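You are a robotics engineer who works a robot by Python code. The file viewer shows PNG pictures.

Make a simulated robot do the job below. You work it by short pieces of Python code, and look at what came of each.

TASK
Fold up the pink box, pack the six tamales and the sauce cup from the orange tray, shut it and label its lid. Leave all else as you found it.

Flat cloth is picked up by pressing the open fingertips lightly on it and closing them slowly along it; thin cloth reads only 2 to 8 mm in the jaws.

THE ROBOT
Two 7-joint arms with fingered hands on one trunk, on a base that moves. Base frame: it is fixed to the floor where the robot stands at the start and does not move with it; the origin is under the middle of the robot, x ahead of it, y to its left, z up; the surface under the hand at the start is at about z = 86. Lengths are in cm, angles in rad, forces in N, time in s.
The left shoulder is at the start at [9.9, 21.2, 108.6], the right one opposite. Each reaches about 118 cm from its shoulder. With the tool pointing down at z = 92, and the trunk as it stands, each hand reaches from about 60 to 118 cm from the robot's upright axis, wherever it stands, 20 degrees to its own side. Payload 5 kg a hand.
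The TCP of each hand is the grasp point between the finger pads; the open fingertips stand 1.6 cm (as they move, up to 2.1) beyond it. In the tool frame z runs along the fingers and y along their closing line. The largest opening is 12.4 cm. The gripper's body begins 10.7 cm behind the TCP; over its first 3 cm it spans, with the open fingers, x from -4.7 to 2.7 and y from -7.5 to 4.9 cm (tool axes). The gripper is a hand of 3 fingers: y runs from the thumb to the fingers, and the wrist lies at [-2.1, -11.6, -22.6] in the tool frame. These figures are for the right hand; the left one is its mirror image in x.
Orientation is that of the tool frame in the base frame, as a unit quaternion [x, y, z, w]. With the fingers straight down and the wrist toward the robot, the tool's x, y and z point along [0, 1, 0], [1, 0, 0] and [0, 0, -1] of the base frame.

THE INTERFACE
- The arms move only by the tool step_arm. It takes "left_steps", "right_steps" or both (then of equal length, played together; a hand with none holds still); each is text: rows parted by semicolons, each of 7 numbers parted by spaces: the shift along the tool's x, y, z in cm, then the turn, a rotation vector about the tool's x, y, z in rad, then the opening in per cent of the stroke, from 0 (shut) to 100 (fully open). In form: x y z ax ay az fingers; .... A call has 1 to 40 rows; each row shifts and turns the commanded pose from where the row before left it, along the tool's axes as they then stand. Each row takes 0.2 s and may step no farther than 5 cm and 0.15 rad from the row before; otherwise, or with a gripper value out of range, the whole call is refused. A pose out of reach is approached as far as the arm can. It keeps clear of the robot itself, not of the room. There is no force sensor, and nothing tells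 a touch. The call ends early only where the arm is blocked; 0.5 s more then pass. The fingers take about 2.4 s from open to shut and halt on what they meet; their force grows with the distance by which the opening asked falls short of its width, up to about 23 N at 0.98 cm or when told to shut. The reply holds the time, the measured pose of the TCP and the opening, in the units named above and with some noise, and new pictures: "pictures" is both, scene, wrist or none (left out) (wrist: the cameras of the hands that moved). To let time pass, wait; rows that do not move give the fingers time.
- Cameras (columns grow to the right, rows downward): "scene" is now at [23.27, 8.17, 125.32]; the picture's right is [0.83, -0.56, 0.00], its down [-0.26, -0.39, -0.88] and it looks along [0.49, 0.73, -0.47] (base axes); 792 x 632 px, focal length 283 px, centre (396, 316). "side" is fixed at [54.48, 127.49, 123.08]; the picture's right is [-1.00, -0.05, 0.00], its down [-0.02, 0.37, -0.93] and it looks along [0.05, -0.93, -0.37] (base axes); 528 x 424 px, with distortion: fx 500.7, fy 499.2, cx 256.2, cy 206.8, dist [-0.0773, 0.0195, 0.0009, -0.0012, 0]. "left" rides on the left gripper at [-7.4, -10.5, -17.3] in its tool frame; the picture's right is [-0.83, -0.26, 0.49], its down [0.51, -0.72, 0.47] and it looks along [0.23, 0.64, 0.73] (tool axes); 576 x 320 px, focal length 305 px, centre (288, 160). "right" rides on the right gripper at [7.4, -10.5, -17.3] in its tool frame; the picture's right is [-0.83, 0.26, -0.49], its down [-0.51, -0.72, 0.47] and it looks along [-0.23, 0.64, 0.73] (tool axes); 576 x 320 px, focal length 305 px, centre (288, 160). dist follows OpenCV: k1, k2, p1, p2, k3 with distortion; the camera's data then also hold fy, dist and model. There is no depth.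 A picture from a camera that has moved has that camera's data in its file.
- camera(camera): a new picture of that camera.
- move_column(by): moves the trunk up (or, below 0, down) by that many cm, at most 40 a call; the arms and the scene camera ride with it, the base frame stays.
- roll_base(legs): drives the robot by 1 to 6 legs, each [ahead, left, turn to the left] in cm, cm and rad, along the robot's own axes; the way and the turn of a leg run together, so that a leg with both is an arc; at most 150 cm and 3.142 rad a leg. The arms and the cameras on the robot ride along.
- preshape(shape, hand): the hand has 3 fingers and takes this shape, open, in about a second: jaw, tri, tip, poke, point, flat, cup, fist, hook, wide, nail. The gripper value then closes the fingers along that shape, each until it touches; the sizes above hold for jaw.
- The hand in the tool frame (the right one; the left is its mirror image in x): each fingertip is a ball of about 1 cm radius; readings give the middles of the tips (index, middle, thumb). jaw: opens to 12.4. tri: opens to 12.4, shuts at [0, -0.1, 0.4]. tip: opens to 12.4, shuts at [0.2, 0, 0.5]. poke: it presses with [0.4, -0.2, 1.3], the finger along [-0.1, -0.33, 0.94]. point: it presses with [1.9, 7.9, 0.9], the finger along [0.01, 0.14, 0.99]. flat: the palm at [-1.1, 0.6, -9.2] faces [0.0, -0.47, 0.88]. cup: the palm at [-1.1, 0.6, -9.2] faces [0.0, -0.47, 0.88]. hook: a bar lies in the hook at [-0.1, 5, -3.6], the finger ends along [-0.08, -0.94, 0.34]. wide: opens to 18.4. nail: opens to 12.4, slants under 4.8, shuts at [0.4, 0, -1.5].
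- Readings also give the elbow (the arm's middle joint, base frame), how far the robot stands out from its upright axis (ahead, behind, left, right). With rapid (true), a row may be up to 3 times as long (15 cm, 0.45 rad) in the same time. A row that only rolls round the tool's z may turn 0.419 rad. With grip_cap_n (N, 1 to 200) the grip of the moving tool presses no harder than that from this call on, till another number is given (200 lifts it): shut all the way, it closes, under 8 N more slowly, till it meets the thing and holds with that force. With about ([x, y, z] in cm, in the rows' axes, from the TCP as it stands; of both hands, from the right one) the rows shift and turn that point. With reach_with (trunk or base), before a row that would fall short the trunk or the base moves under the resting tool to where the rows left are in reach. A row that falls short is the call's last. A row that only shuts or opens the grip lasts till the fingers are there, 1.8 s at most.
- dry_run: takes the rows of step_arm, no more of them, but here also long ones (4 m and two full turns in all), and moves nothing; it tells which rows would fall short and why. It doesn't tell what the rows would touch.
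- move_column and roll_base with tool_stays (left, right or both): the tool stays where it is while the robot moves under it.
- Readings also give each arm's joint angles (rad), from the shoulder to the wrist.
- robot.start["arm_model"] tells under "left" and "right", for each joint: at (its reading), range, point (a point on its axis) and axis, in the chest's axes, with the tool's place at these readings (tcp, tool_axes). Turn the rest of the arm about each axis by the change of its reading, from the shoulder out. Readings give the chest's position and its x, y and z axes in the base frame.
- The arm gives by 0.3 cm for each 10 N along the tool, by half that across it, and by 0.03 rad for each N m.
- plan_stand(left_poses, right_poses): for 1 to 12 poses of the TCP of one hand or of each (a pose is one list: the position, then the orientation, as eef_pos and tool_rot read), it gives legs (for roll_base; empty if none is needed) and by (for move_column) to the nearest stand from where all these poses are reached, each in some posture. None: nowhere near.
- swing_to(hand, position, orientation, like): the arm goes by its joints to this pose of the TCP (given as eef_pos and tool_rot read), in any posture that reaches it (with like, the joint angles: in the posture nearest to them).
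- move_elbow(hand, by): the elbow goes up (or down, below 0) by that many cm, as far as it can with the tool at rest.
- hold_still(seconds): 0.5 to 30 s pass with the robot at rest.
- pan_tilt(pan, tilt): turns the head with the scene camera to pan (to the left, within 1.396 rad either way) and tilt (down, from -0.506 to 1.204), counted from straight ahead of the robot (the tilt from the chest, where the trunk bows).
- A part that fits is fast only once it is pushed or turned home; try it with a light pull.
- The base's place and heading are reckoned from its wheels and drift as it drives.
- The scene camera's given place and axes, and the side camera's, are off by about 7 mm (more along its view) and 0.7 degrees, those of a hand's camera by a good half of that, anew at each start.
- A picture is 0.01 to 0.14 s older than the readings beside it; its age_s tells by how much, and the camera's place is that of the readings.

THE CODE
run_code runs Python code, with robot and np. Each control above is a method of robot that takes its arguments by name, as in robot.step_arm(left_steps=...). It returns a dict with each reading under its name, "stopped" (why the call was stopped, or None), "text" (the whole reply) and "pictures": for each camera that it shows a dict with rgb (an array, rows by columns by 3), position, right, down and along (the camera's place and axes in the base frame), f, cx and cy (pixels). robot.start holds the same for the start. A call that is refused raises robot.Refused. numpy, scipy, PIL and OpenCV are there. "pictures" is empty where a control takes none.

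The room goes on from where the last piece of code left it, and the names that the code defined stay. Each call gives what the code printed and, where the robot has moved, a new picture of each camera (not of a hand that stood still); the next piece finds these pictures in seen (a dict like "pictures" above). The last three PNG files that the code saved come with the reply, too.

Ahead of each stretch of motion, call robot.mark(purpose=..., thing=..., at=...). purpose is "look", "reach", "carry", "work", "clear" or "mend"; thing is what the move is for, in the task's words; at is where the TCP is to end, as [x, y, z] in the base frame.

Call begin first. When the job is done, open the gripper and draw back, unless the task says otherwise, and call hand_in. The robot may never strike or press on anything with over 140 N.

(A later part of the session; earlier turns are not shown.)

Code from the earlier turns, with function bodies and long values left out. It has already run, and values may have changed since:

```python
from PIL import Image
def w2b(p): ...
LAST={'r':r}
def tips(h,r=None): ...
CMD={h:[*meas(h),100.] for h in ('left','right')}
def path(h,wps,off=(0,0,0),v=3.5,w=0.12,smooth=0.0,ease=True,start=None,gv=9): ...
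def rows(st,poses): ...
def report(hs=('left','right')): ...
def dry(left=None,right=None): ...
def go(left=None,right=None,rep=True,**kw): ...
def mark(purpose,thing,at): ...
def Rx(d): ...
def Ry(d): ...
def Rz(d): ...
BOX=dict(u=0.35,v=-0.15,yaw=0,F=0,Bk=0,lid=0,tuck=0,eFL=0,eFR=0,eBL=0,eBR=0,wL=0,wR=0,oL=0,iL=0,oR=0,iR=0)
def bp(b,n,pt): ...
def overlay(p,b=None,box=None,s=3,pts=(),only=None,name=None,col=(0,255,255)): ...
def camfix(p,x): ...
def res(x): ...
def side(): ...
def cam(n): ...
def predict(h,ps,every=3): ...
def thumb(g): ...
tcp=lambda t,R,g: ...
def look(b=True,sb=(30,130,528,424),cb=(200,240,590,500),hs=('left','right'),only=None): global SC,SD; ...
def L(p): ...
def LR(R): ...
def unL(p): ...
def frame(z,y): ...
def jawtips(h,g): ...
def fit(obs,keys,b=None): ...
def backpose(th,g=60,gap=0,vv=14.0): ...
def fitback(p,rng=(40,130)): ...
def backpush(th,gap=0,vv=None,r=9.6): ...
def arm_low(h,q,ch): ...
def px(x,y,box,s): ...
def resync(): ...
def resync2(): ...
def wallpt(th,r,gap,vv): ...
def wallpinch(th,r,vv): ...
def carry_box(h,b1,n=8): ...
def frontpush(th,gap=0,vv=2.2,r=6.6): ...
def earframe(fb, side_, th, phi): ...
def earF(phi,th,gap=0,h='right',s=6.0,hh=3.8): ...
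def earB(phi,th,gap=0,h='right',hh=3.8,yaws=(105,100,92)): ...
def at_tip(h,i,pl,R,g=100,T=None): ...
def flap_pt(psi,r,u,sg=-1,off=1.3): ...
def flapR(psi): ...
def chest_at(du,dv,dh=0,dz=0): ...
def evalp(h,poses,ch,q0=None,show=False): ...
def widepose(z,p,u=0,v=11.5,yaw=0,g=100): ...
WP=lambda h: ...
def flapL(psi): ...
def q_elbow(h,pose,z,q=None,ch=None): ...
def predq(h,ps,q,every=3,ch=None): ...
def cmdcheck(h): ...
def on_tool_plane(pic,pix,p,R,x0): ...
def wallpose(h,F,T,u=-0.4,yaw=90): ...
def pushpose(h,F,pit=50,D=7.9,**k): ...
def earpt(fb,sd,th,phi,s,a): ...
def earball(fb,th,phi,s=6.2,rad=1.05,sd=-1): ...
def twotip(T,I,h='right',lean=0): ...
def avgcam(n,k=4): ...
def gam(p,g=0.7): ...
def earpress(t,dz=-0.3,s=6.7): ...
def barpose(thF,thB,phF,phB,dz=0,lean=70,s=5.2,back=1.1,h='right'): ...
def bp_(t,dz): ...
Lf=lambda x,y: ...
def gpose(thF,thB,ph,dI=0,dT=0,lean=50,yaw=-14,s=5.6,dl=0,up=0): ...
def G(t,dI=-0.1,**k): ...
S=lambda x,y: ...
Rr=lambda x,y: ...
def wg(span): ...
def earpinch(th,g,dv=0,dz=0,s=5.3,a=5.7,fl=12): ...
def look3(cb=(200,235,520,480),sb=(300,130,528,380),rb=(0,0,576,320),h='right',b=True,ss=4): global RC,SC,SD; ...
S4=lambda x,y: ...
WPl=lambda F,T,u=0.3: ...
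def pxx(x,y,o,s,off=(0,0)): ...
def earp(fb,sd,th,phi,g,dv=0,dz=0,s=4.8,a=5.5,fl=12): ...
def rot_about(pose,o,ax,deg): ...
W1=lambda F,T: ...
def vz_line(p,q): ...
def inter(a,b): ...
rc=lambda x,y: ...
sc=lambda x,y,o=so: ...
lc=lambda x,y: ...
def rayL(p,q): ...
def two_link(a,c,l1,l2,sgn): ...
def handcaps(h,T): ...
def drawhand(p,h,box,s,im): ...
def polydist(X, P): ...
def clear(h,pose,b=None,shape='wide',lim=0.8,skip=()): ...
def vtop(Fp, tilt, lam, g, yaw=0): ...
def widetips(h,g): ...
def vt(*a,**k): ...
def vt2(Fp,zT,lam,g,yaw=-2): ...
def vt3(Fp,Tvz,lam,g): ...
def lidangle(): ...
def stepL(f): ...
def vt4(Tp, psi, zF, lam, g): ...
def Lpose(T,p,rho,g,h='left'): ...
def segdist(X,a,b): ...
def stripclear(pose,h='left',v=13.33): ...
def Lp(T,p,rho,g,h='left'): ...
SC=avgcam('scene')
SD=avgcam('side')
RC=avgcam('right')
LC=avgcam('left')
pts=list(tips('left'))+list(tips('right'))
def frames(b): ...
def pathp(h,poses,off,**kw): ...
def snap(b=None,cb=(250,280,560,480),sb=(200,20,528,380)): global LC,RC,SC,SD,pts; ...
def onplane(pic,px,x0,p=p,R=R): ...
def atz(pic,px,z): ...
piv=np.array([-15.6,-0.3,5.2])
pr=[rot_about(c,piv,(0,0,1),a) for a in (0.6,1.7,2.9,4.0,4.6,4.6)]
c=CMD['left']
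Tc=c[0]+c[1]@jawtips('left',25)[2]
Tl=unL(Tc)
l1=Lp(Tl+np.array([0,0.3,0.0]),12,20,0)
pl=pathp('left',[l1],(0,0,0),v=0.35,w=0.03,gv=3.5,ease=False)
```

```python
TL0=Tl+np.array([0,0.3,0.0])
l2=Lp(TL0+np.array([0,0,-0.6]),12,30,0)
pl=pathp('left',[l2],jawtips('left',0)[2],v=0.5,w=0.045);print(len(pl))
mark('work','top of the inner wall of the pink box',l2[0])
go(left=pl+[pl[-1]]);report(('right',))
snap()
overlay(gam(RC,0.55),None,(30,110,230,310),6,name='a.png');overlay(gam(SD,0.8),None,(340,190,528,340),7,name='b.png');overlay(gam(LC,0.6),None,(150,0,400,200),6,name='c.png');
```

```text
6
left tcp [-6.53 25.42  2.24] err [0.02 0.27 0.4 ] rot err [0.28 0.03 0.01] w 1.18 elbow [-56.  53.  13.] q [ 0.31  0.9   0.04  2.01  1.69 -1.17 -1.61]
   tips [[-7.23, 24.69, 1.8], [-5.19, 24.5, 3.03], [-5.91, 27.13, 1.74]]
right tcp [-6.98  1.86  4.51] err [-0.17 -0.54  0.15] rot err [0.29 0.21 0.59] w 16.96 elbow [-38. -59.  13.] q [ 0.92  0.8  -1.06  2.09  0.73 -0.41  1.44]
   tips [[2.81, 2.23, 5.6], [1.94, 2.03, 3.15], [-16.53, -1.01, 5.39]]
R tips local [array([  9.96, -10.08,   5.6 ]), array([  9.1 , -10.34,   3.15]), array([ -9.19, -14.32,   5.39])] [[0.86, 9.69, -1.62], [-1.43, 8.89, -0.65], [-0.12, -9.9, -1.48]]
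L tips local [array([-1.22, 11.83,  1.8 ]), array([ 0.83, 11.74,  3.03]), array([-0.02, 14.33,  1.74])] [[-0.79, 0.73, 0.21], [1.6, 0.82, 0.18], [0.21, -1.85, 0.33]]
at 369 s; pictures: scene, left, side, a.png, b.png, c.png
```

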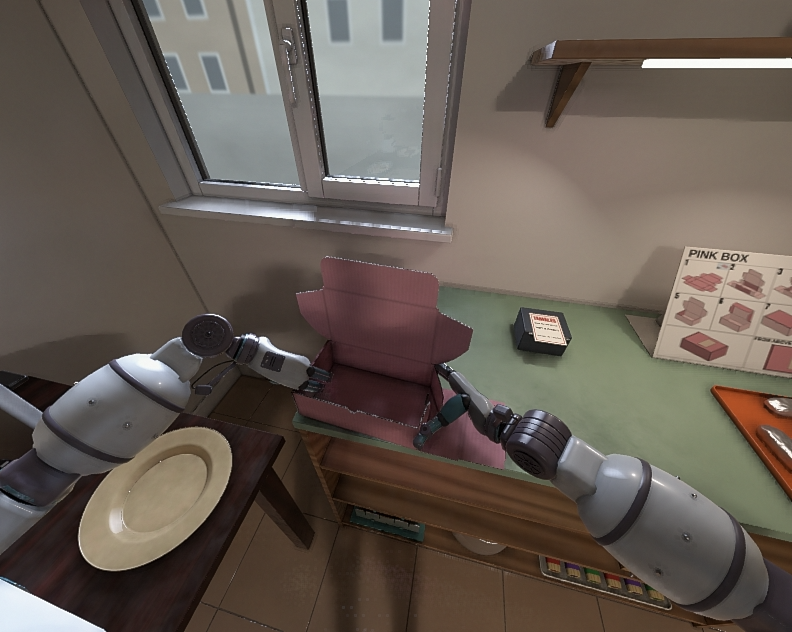

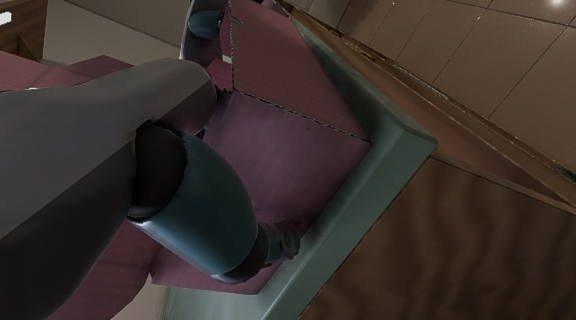

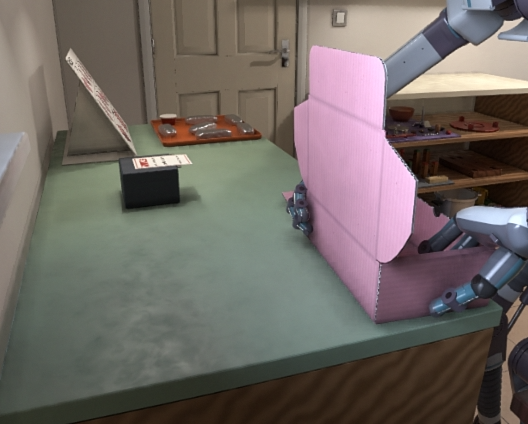

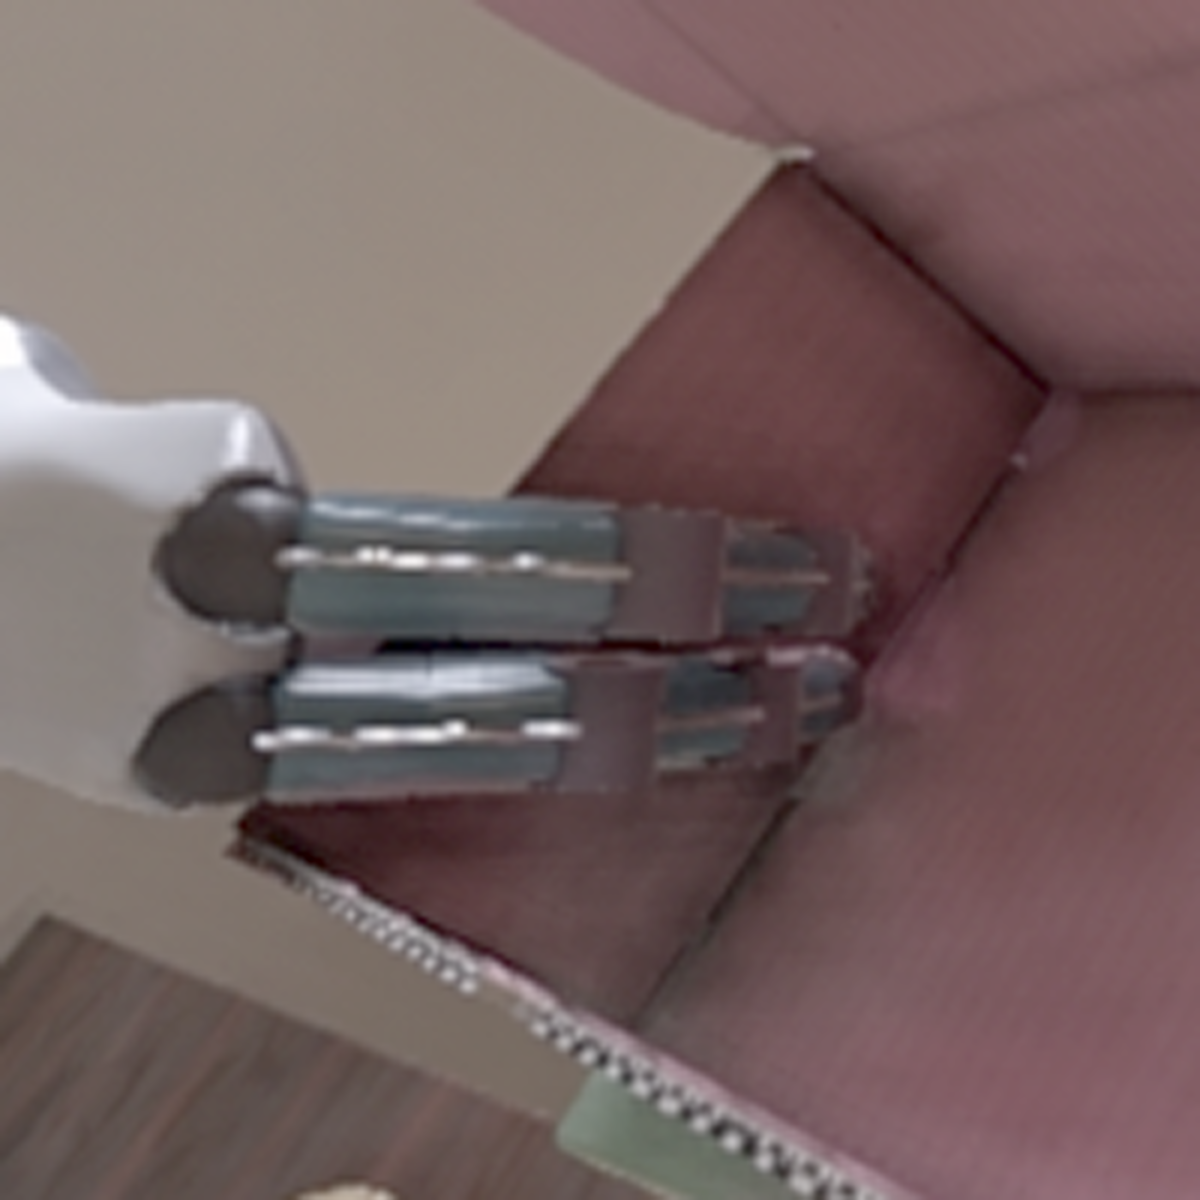

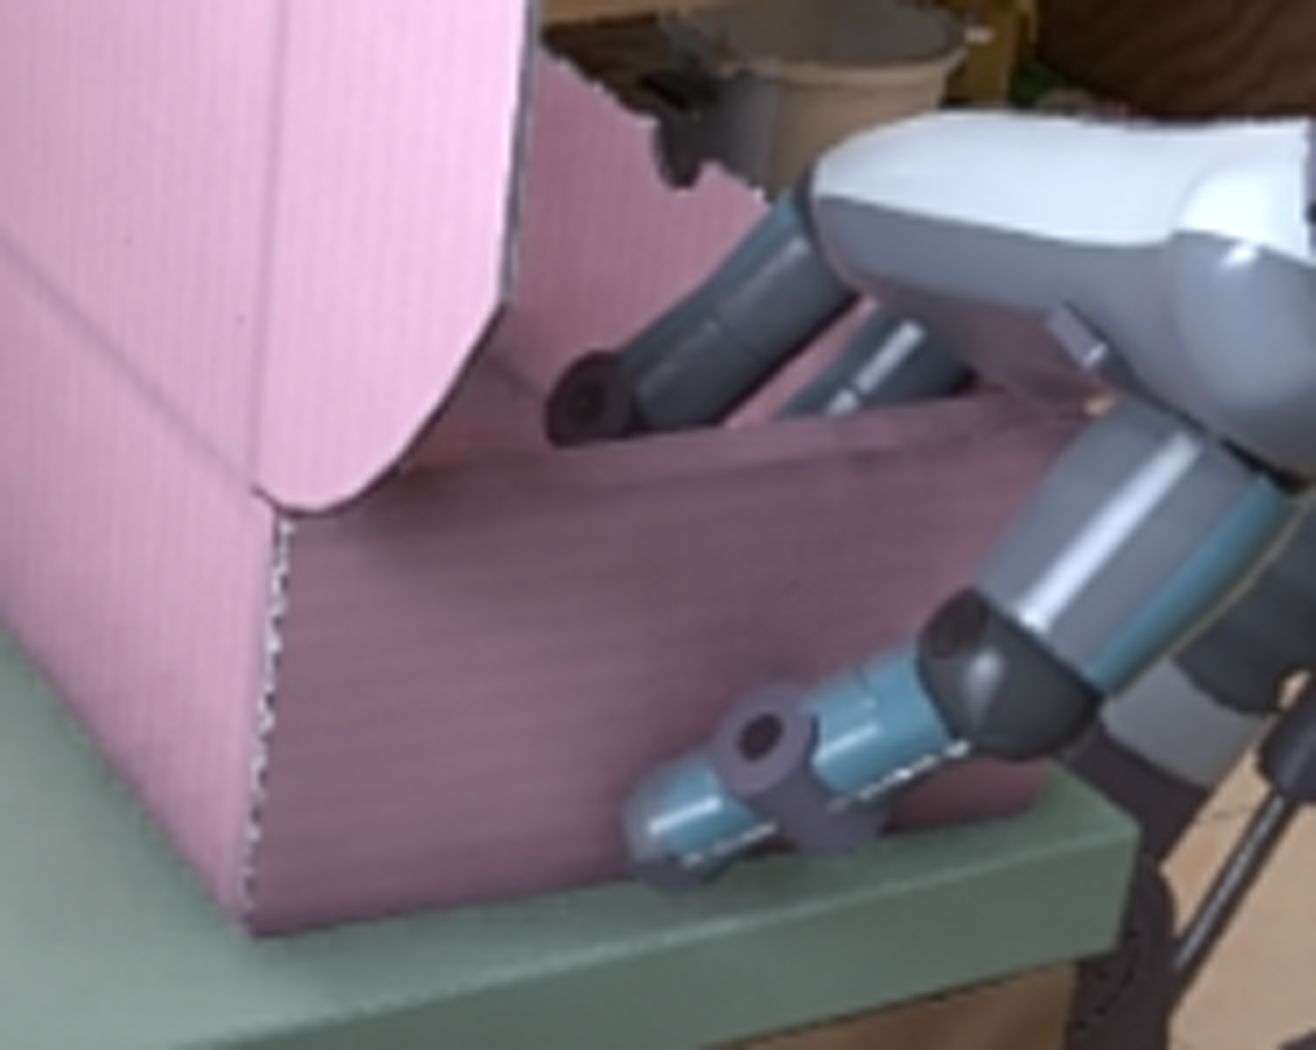

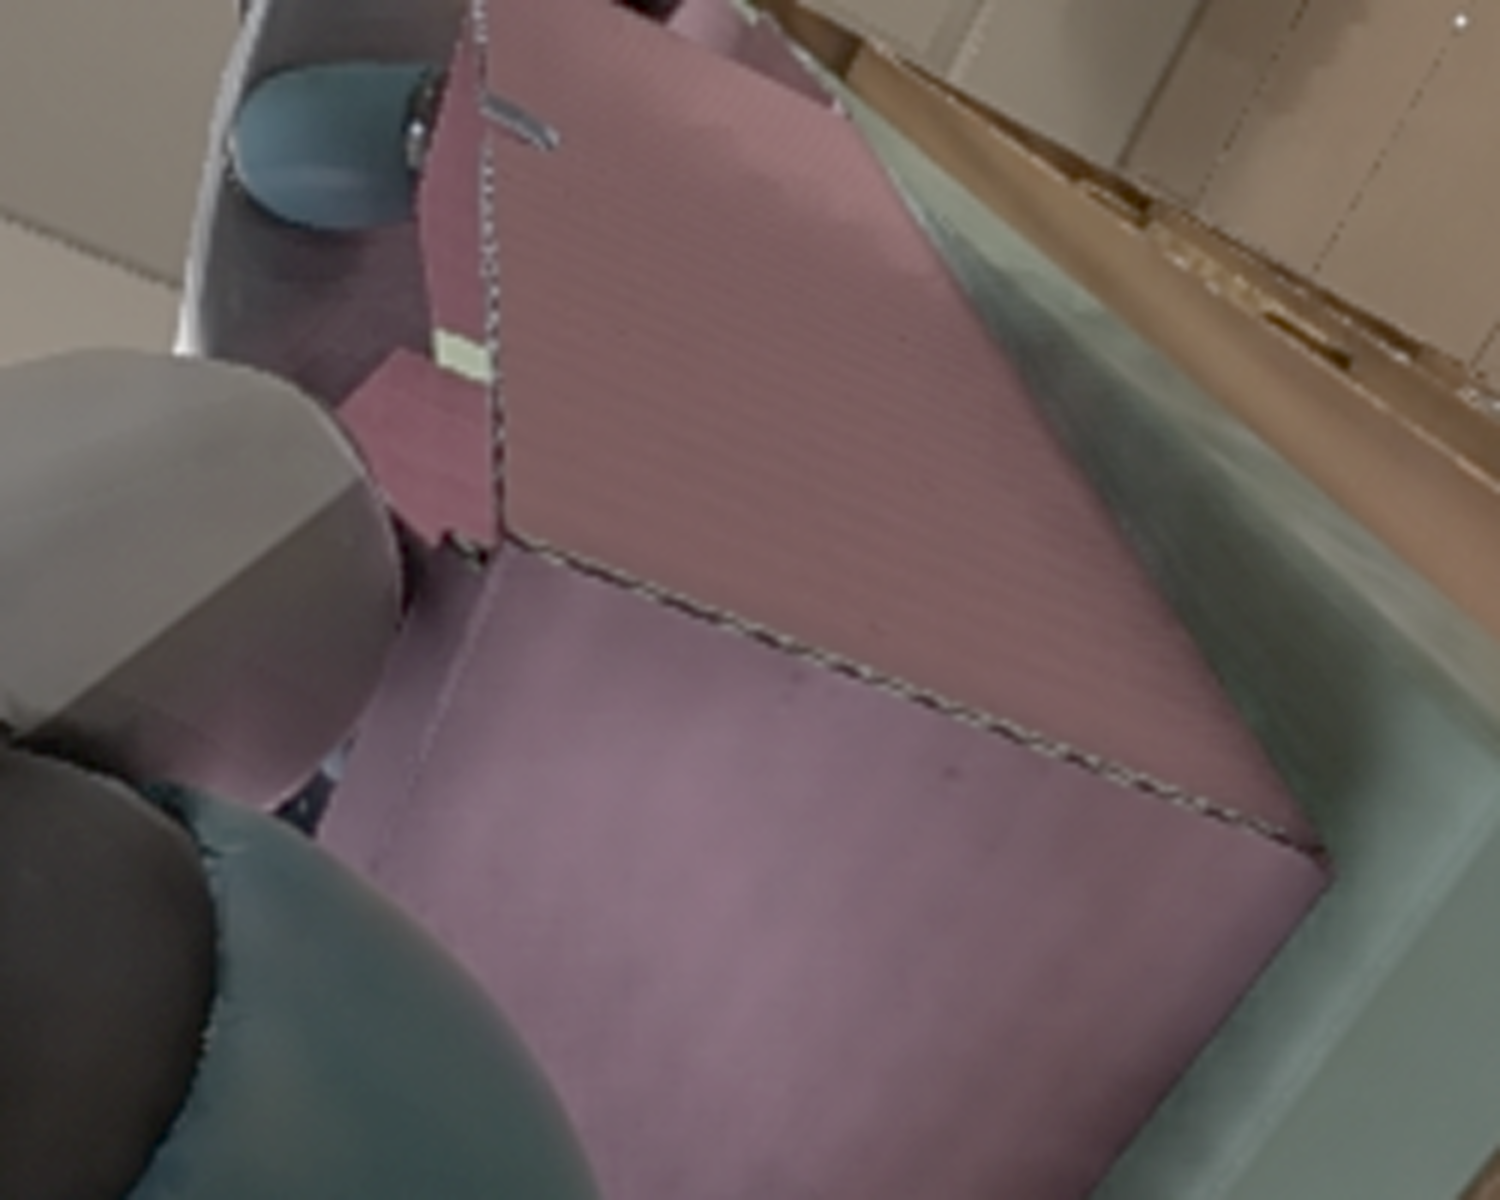

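```python
l3=Lp(TL0+np.array([0,0,-1.05]),12,35,0)
pl=pathp('left',[l3],jawtips('left',0)[2],v=0.3,w=0.025);print(len(pl))
mark('work','top of the inner wall of the pink box',l3[0])
go(left=pl+[pl[-1]]);report(('right',))
snap()
overlay(gam(RC,0.55),None,(30,110,230,310),6,name='a.png');overlay(gam(SD,0.8),None,(340,190,528,340),7,name='b.png');overlay(gam(LC,0.6),None,(150,0,400,200),6,name='c.png');
```

```text
6
left tcp [-6.44 25.64  2.02] err [0.16 0.49 0.66] rot err [0.25 0.47 0.42] w 1.21 elbow [-58.  53.  12.] q [ 0.26  0.88  0.08  2.03  1.68 -1.13 -1.68]
   tips [[-7.1, 24.91, 1.53], [-5.16, 24.74, 2.92], [-5.79, 27.27, 1.7]]
right tcp [-7.02  1.8   4.44] err [-0.21 -0.6   0.08] rot err [0.29 0.21 0.59] w 16.96 elbow [-38. -59.  12.] q [ 0.92  0.8  -1.06  2.09  0.73 -0.41  1.44]
   tips [[2.77, 2.18, 5.53], [1.9, 1.97, 3.08], [-16.57, -1.07, 5.32]]
R tips local [array([  9.93, -10.14,   5.53]), array([  9.06, -10.4 ,   3.08]), array([ -9.23, -14.38,   5.32])] [[0.86, 9.69, -1.62], [-1.43, 8.89, -0.65], [-0.12, -9.9, -1.48]]
L tips local [array([-1.1 , 12.05,  1.53]), array([ 0.84, 11.98,  2.92]), array([ 0.08, 14.47,  1.7 ])] [[-0.79, 0.73, 0.21], [1.6, 0.82, 0.18], [0.29, -1.74, 0.24]]
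at 370 s; pictures: scene, left, side, a.png, b.png, c.png
```

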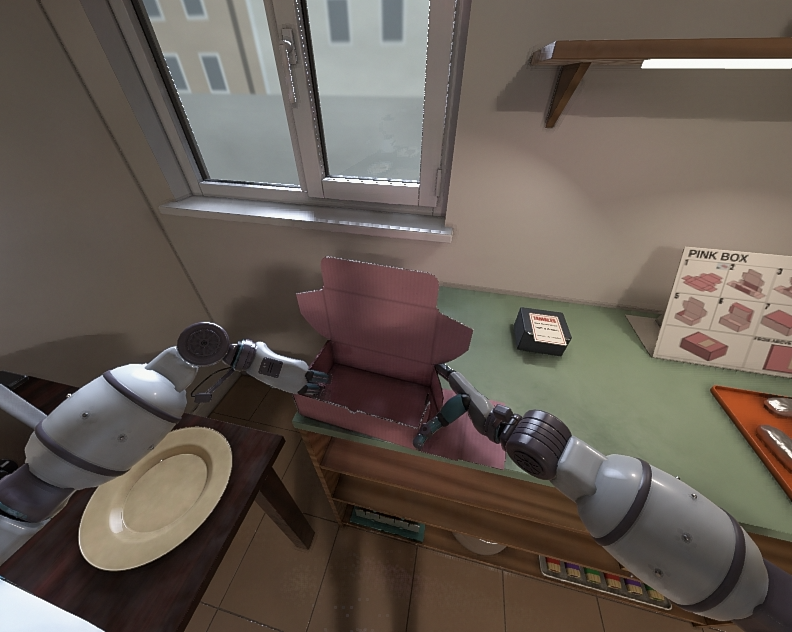

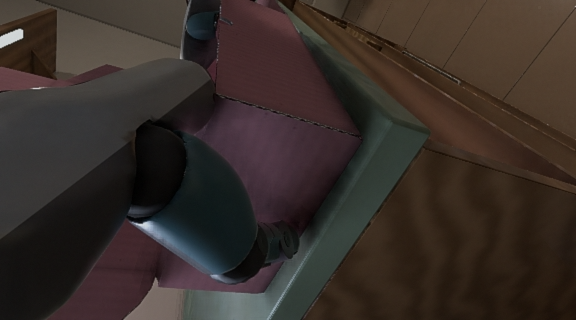

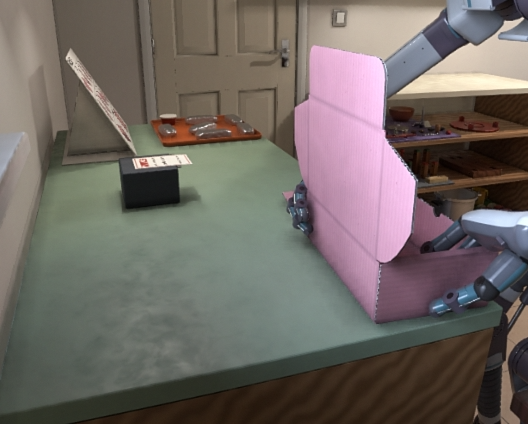

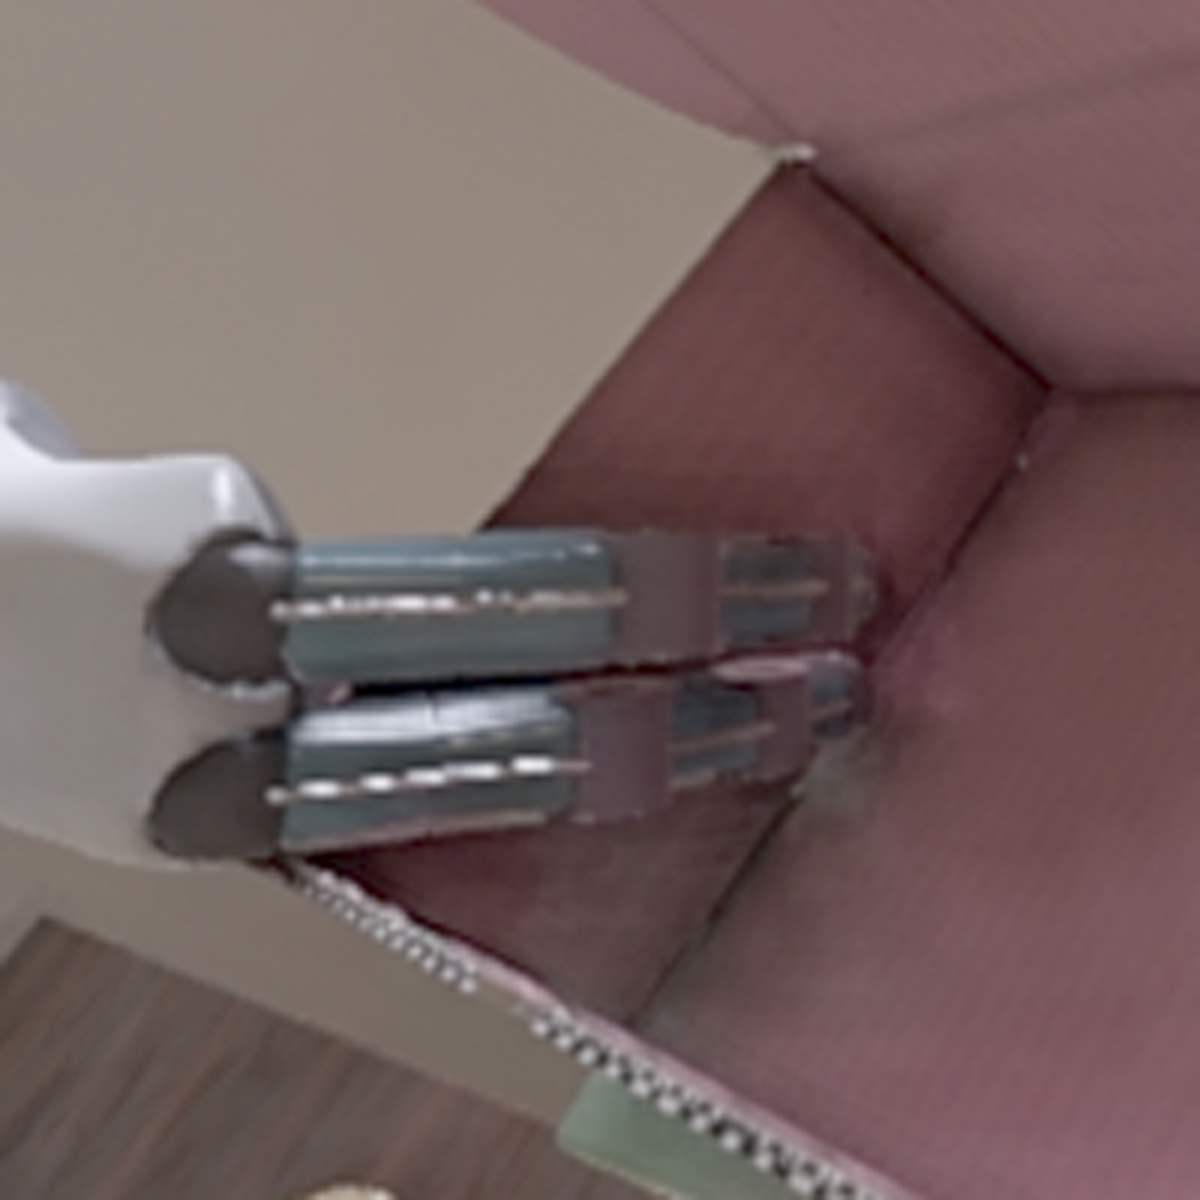

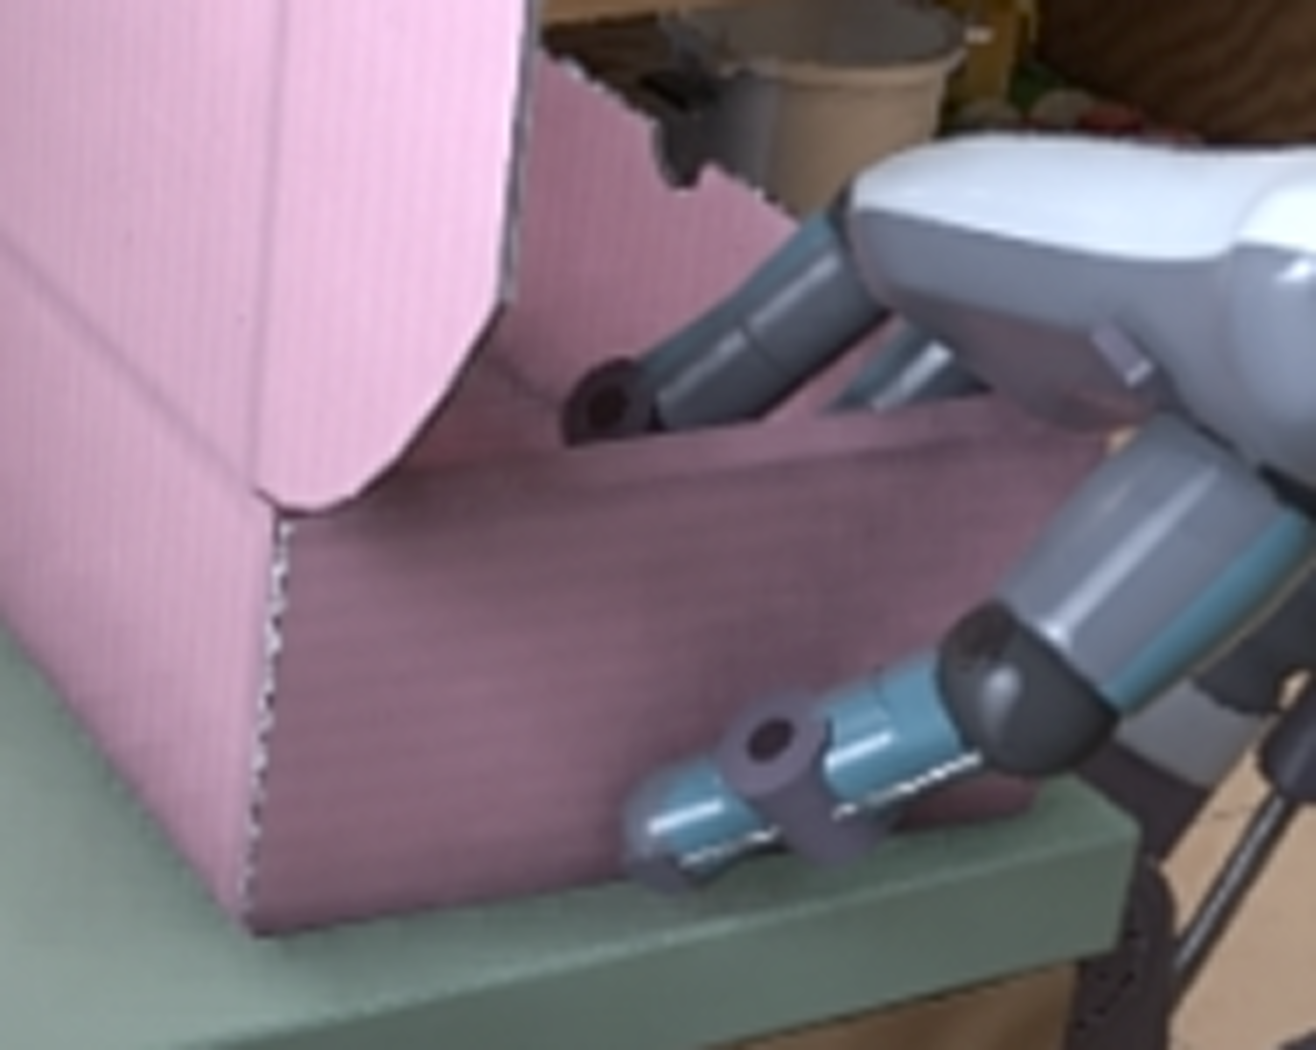

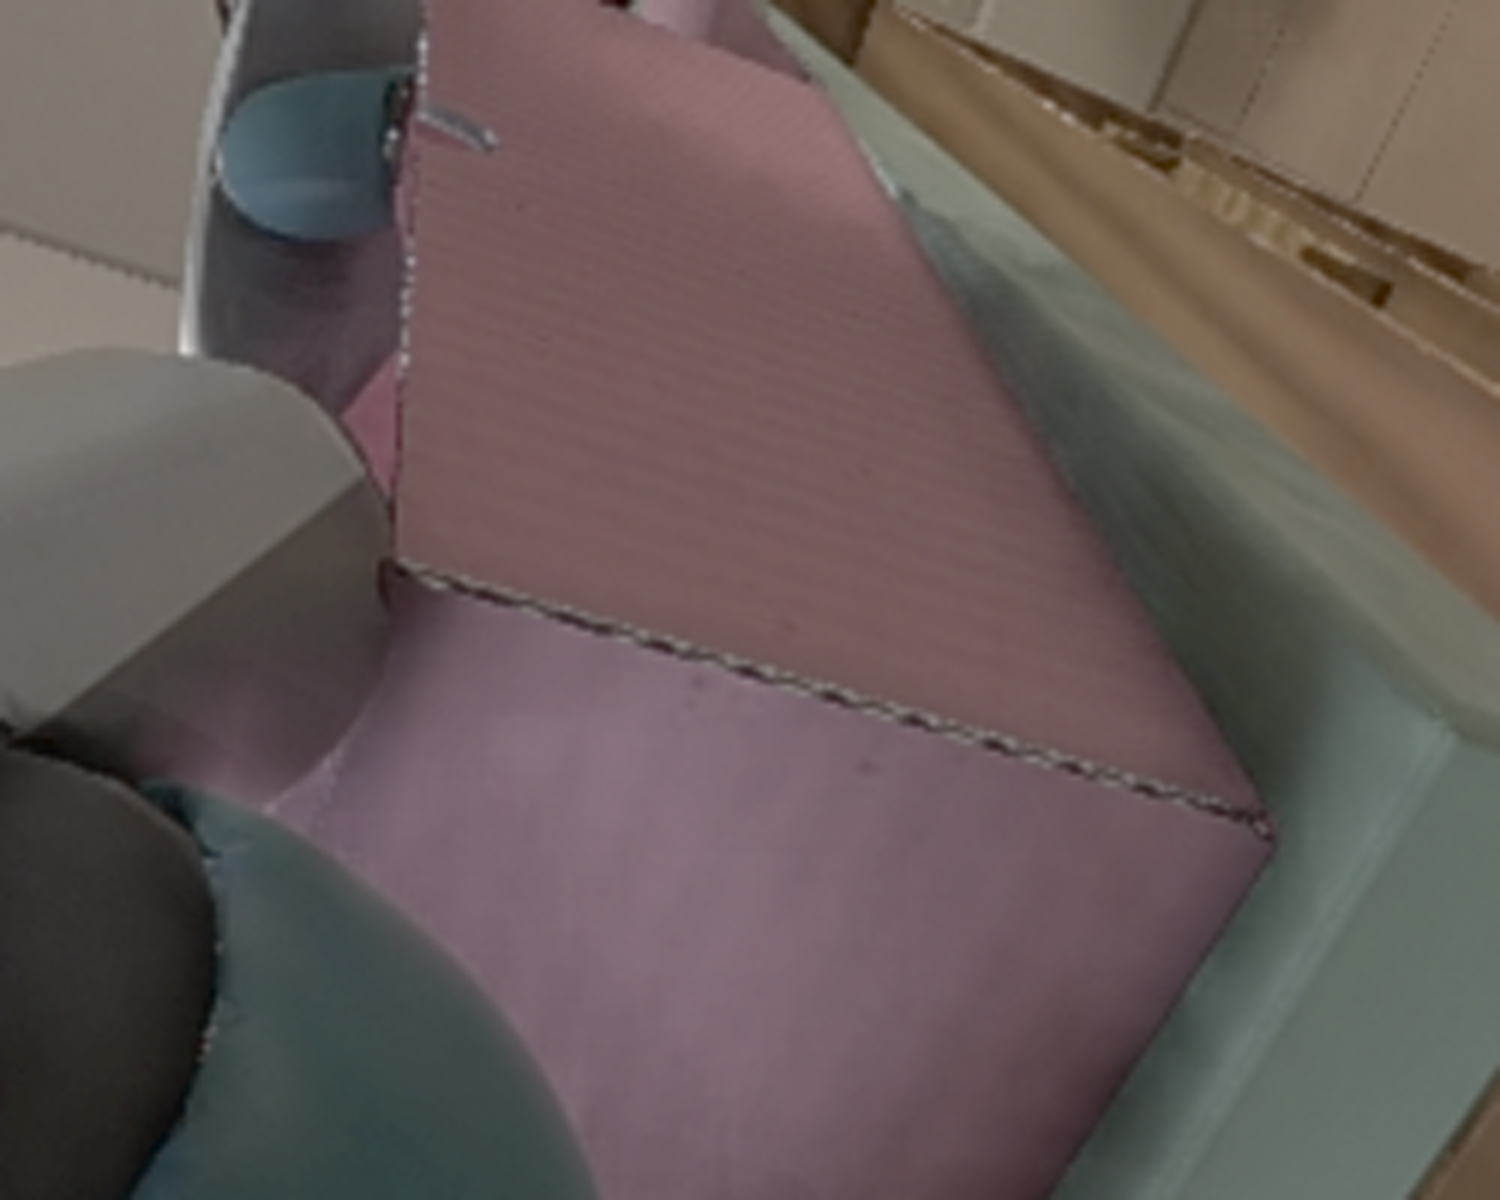

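```python
RC0=avgcam('right',8);SD0=avgcam('side',8);SC0=avgcam('scene',8)
l4=Lp(TL0+np.array([0.15,0,-1.3]),12,38,0)
pl=pathp('left',[l4],jawtips('left',0)[2],v=0.3,w=0.02);print(len(pl))
mark('work','top of the inner wall of the pink box',l4[0])
go(left=pl+[pl[-1]]);report(('right',))
snap()
RC1=avgcam('right',8);SD1=avgcam('side',8);SC1=avgcam('scene',8)
Image.fromarray(np.hstack([overlay(gam(X,0.55),None,(130,125,215,290),8) for X in (RC0,RC1)])).save('a.png')
Image.fromarray(np.vstack([overlay(gam(X,0.7),None,(365,225,515,285),10) for X in (SD0,SD1)])).save('b.png')
overlay(gam(LC,0.6),None,(150,0,400,200),6,name='c.png');
```

```text
5
left tcp [-6.4  25.68  2.02] err [0.08 0.54 0.93] rot err [0.69 2.92 0.62] w 1.24 elbow [-58.  53.  12.] q [ 0.25  0.87  0.09  2.04  1.67 -1.12 -1.69]
   tips [[-7.07, 24.88, 1.57], [-5.22, 24.68, 2.86], [-5.85, 27.29, 1.7]]
right tcp [-7.08  1.81  4.46] err [-0.26 -0.59  0.1 ] rot err [0.02 0.39 0.5 ] w 16.91 elbow [-38. -59.  13.] q [ 0.92  0.8  -1.05  2.1   0.73 -0.42  1.44]
   tips [[2.72, 2.23, 5.47], [1.84, 1.95, 3.07], [-16.6, -1.1, 5.33]]
R tips local [array([  9.88, -10.09,   5.47]), array([  9.01, -10.41,   3.07]), array([ -9.25, -14.41,   5.33])] [[0.84, 9.7, -1.55], [-1.43, 8.89, -0.65], [-0.2, -9.88, -1.51]]
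L tips local [array([-1.07, 12.02,  1.57]), array([ 0.78, 11.92,  2.86]), array([ 0.02, 14.49,  1.7 ])] [[-0.78, 0.81, 0.17], [1.48, 0.92, 0.2], [0.2, -1.71, 0.2]]
at 372 s; pictures: scene, side, a.png, b.png, c.png
```

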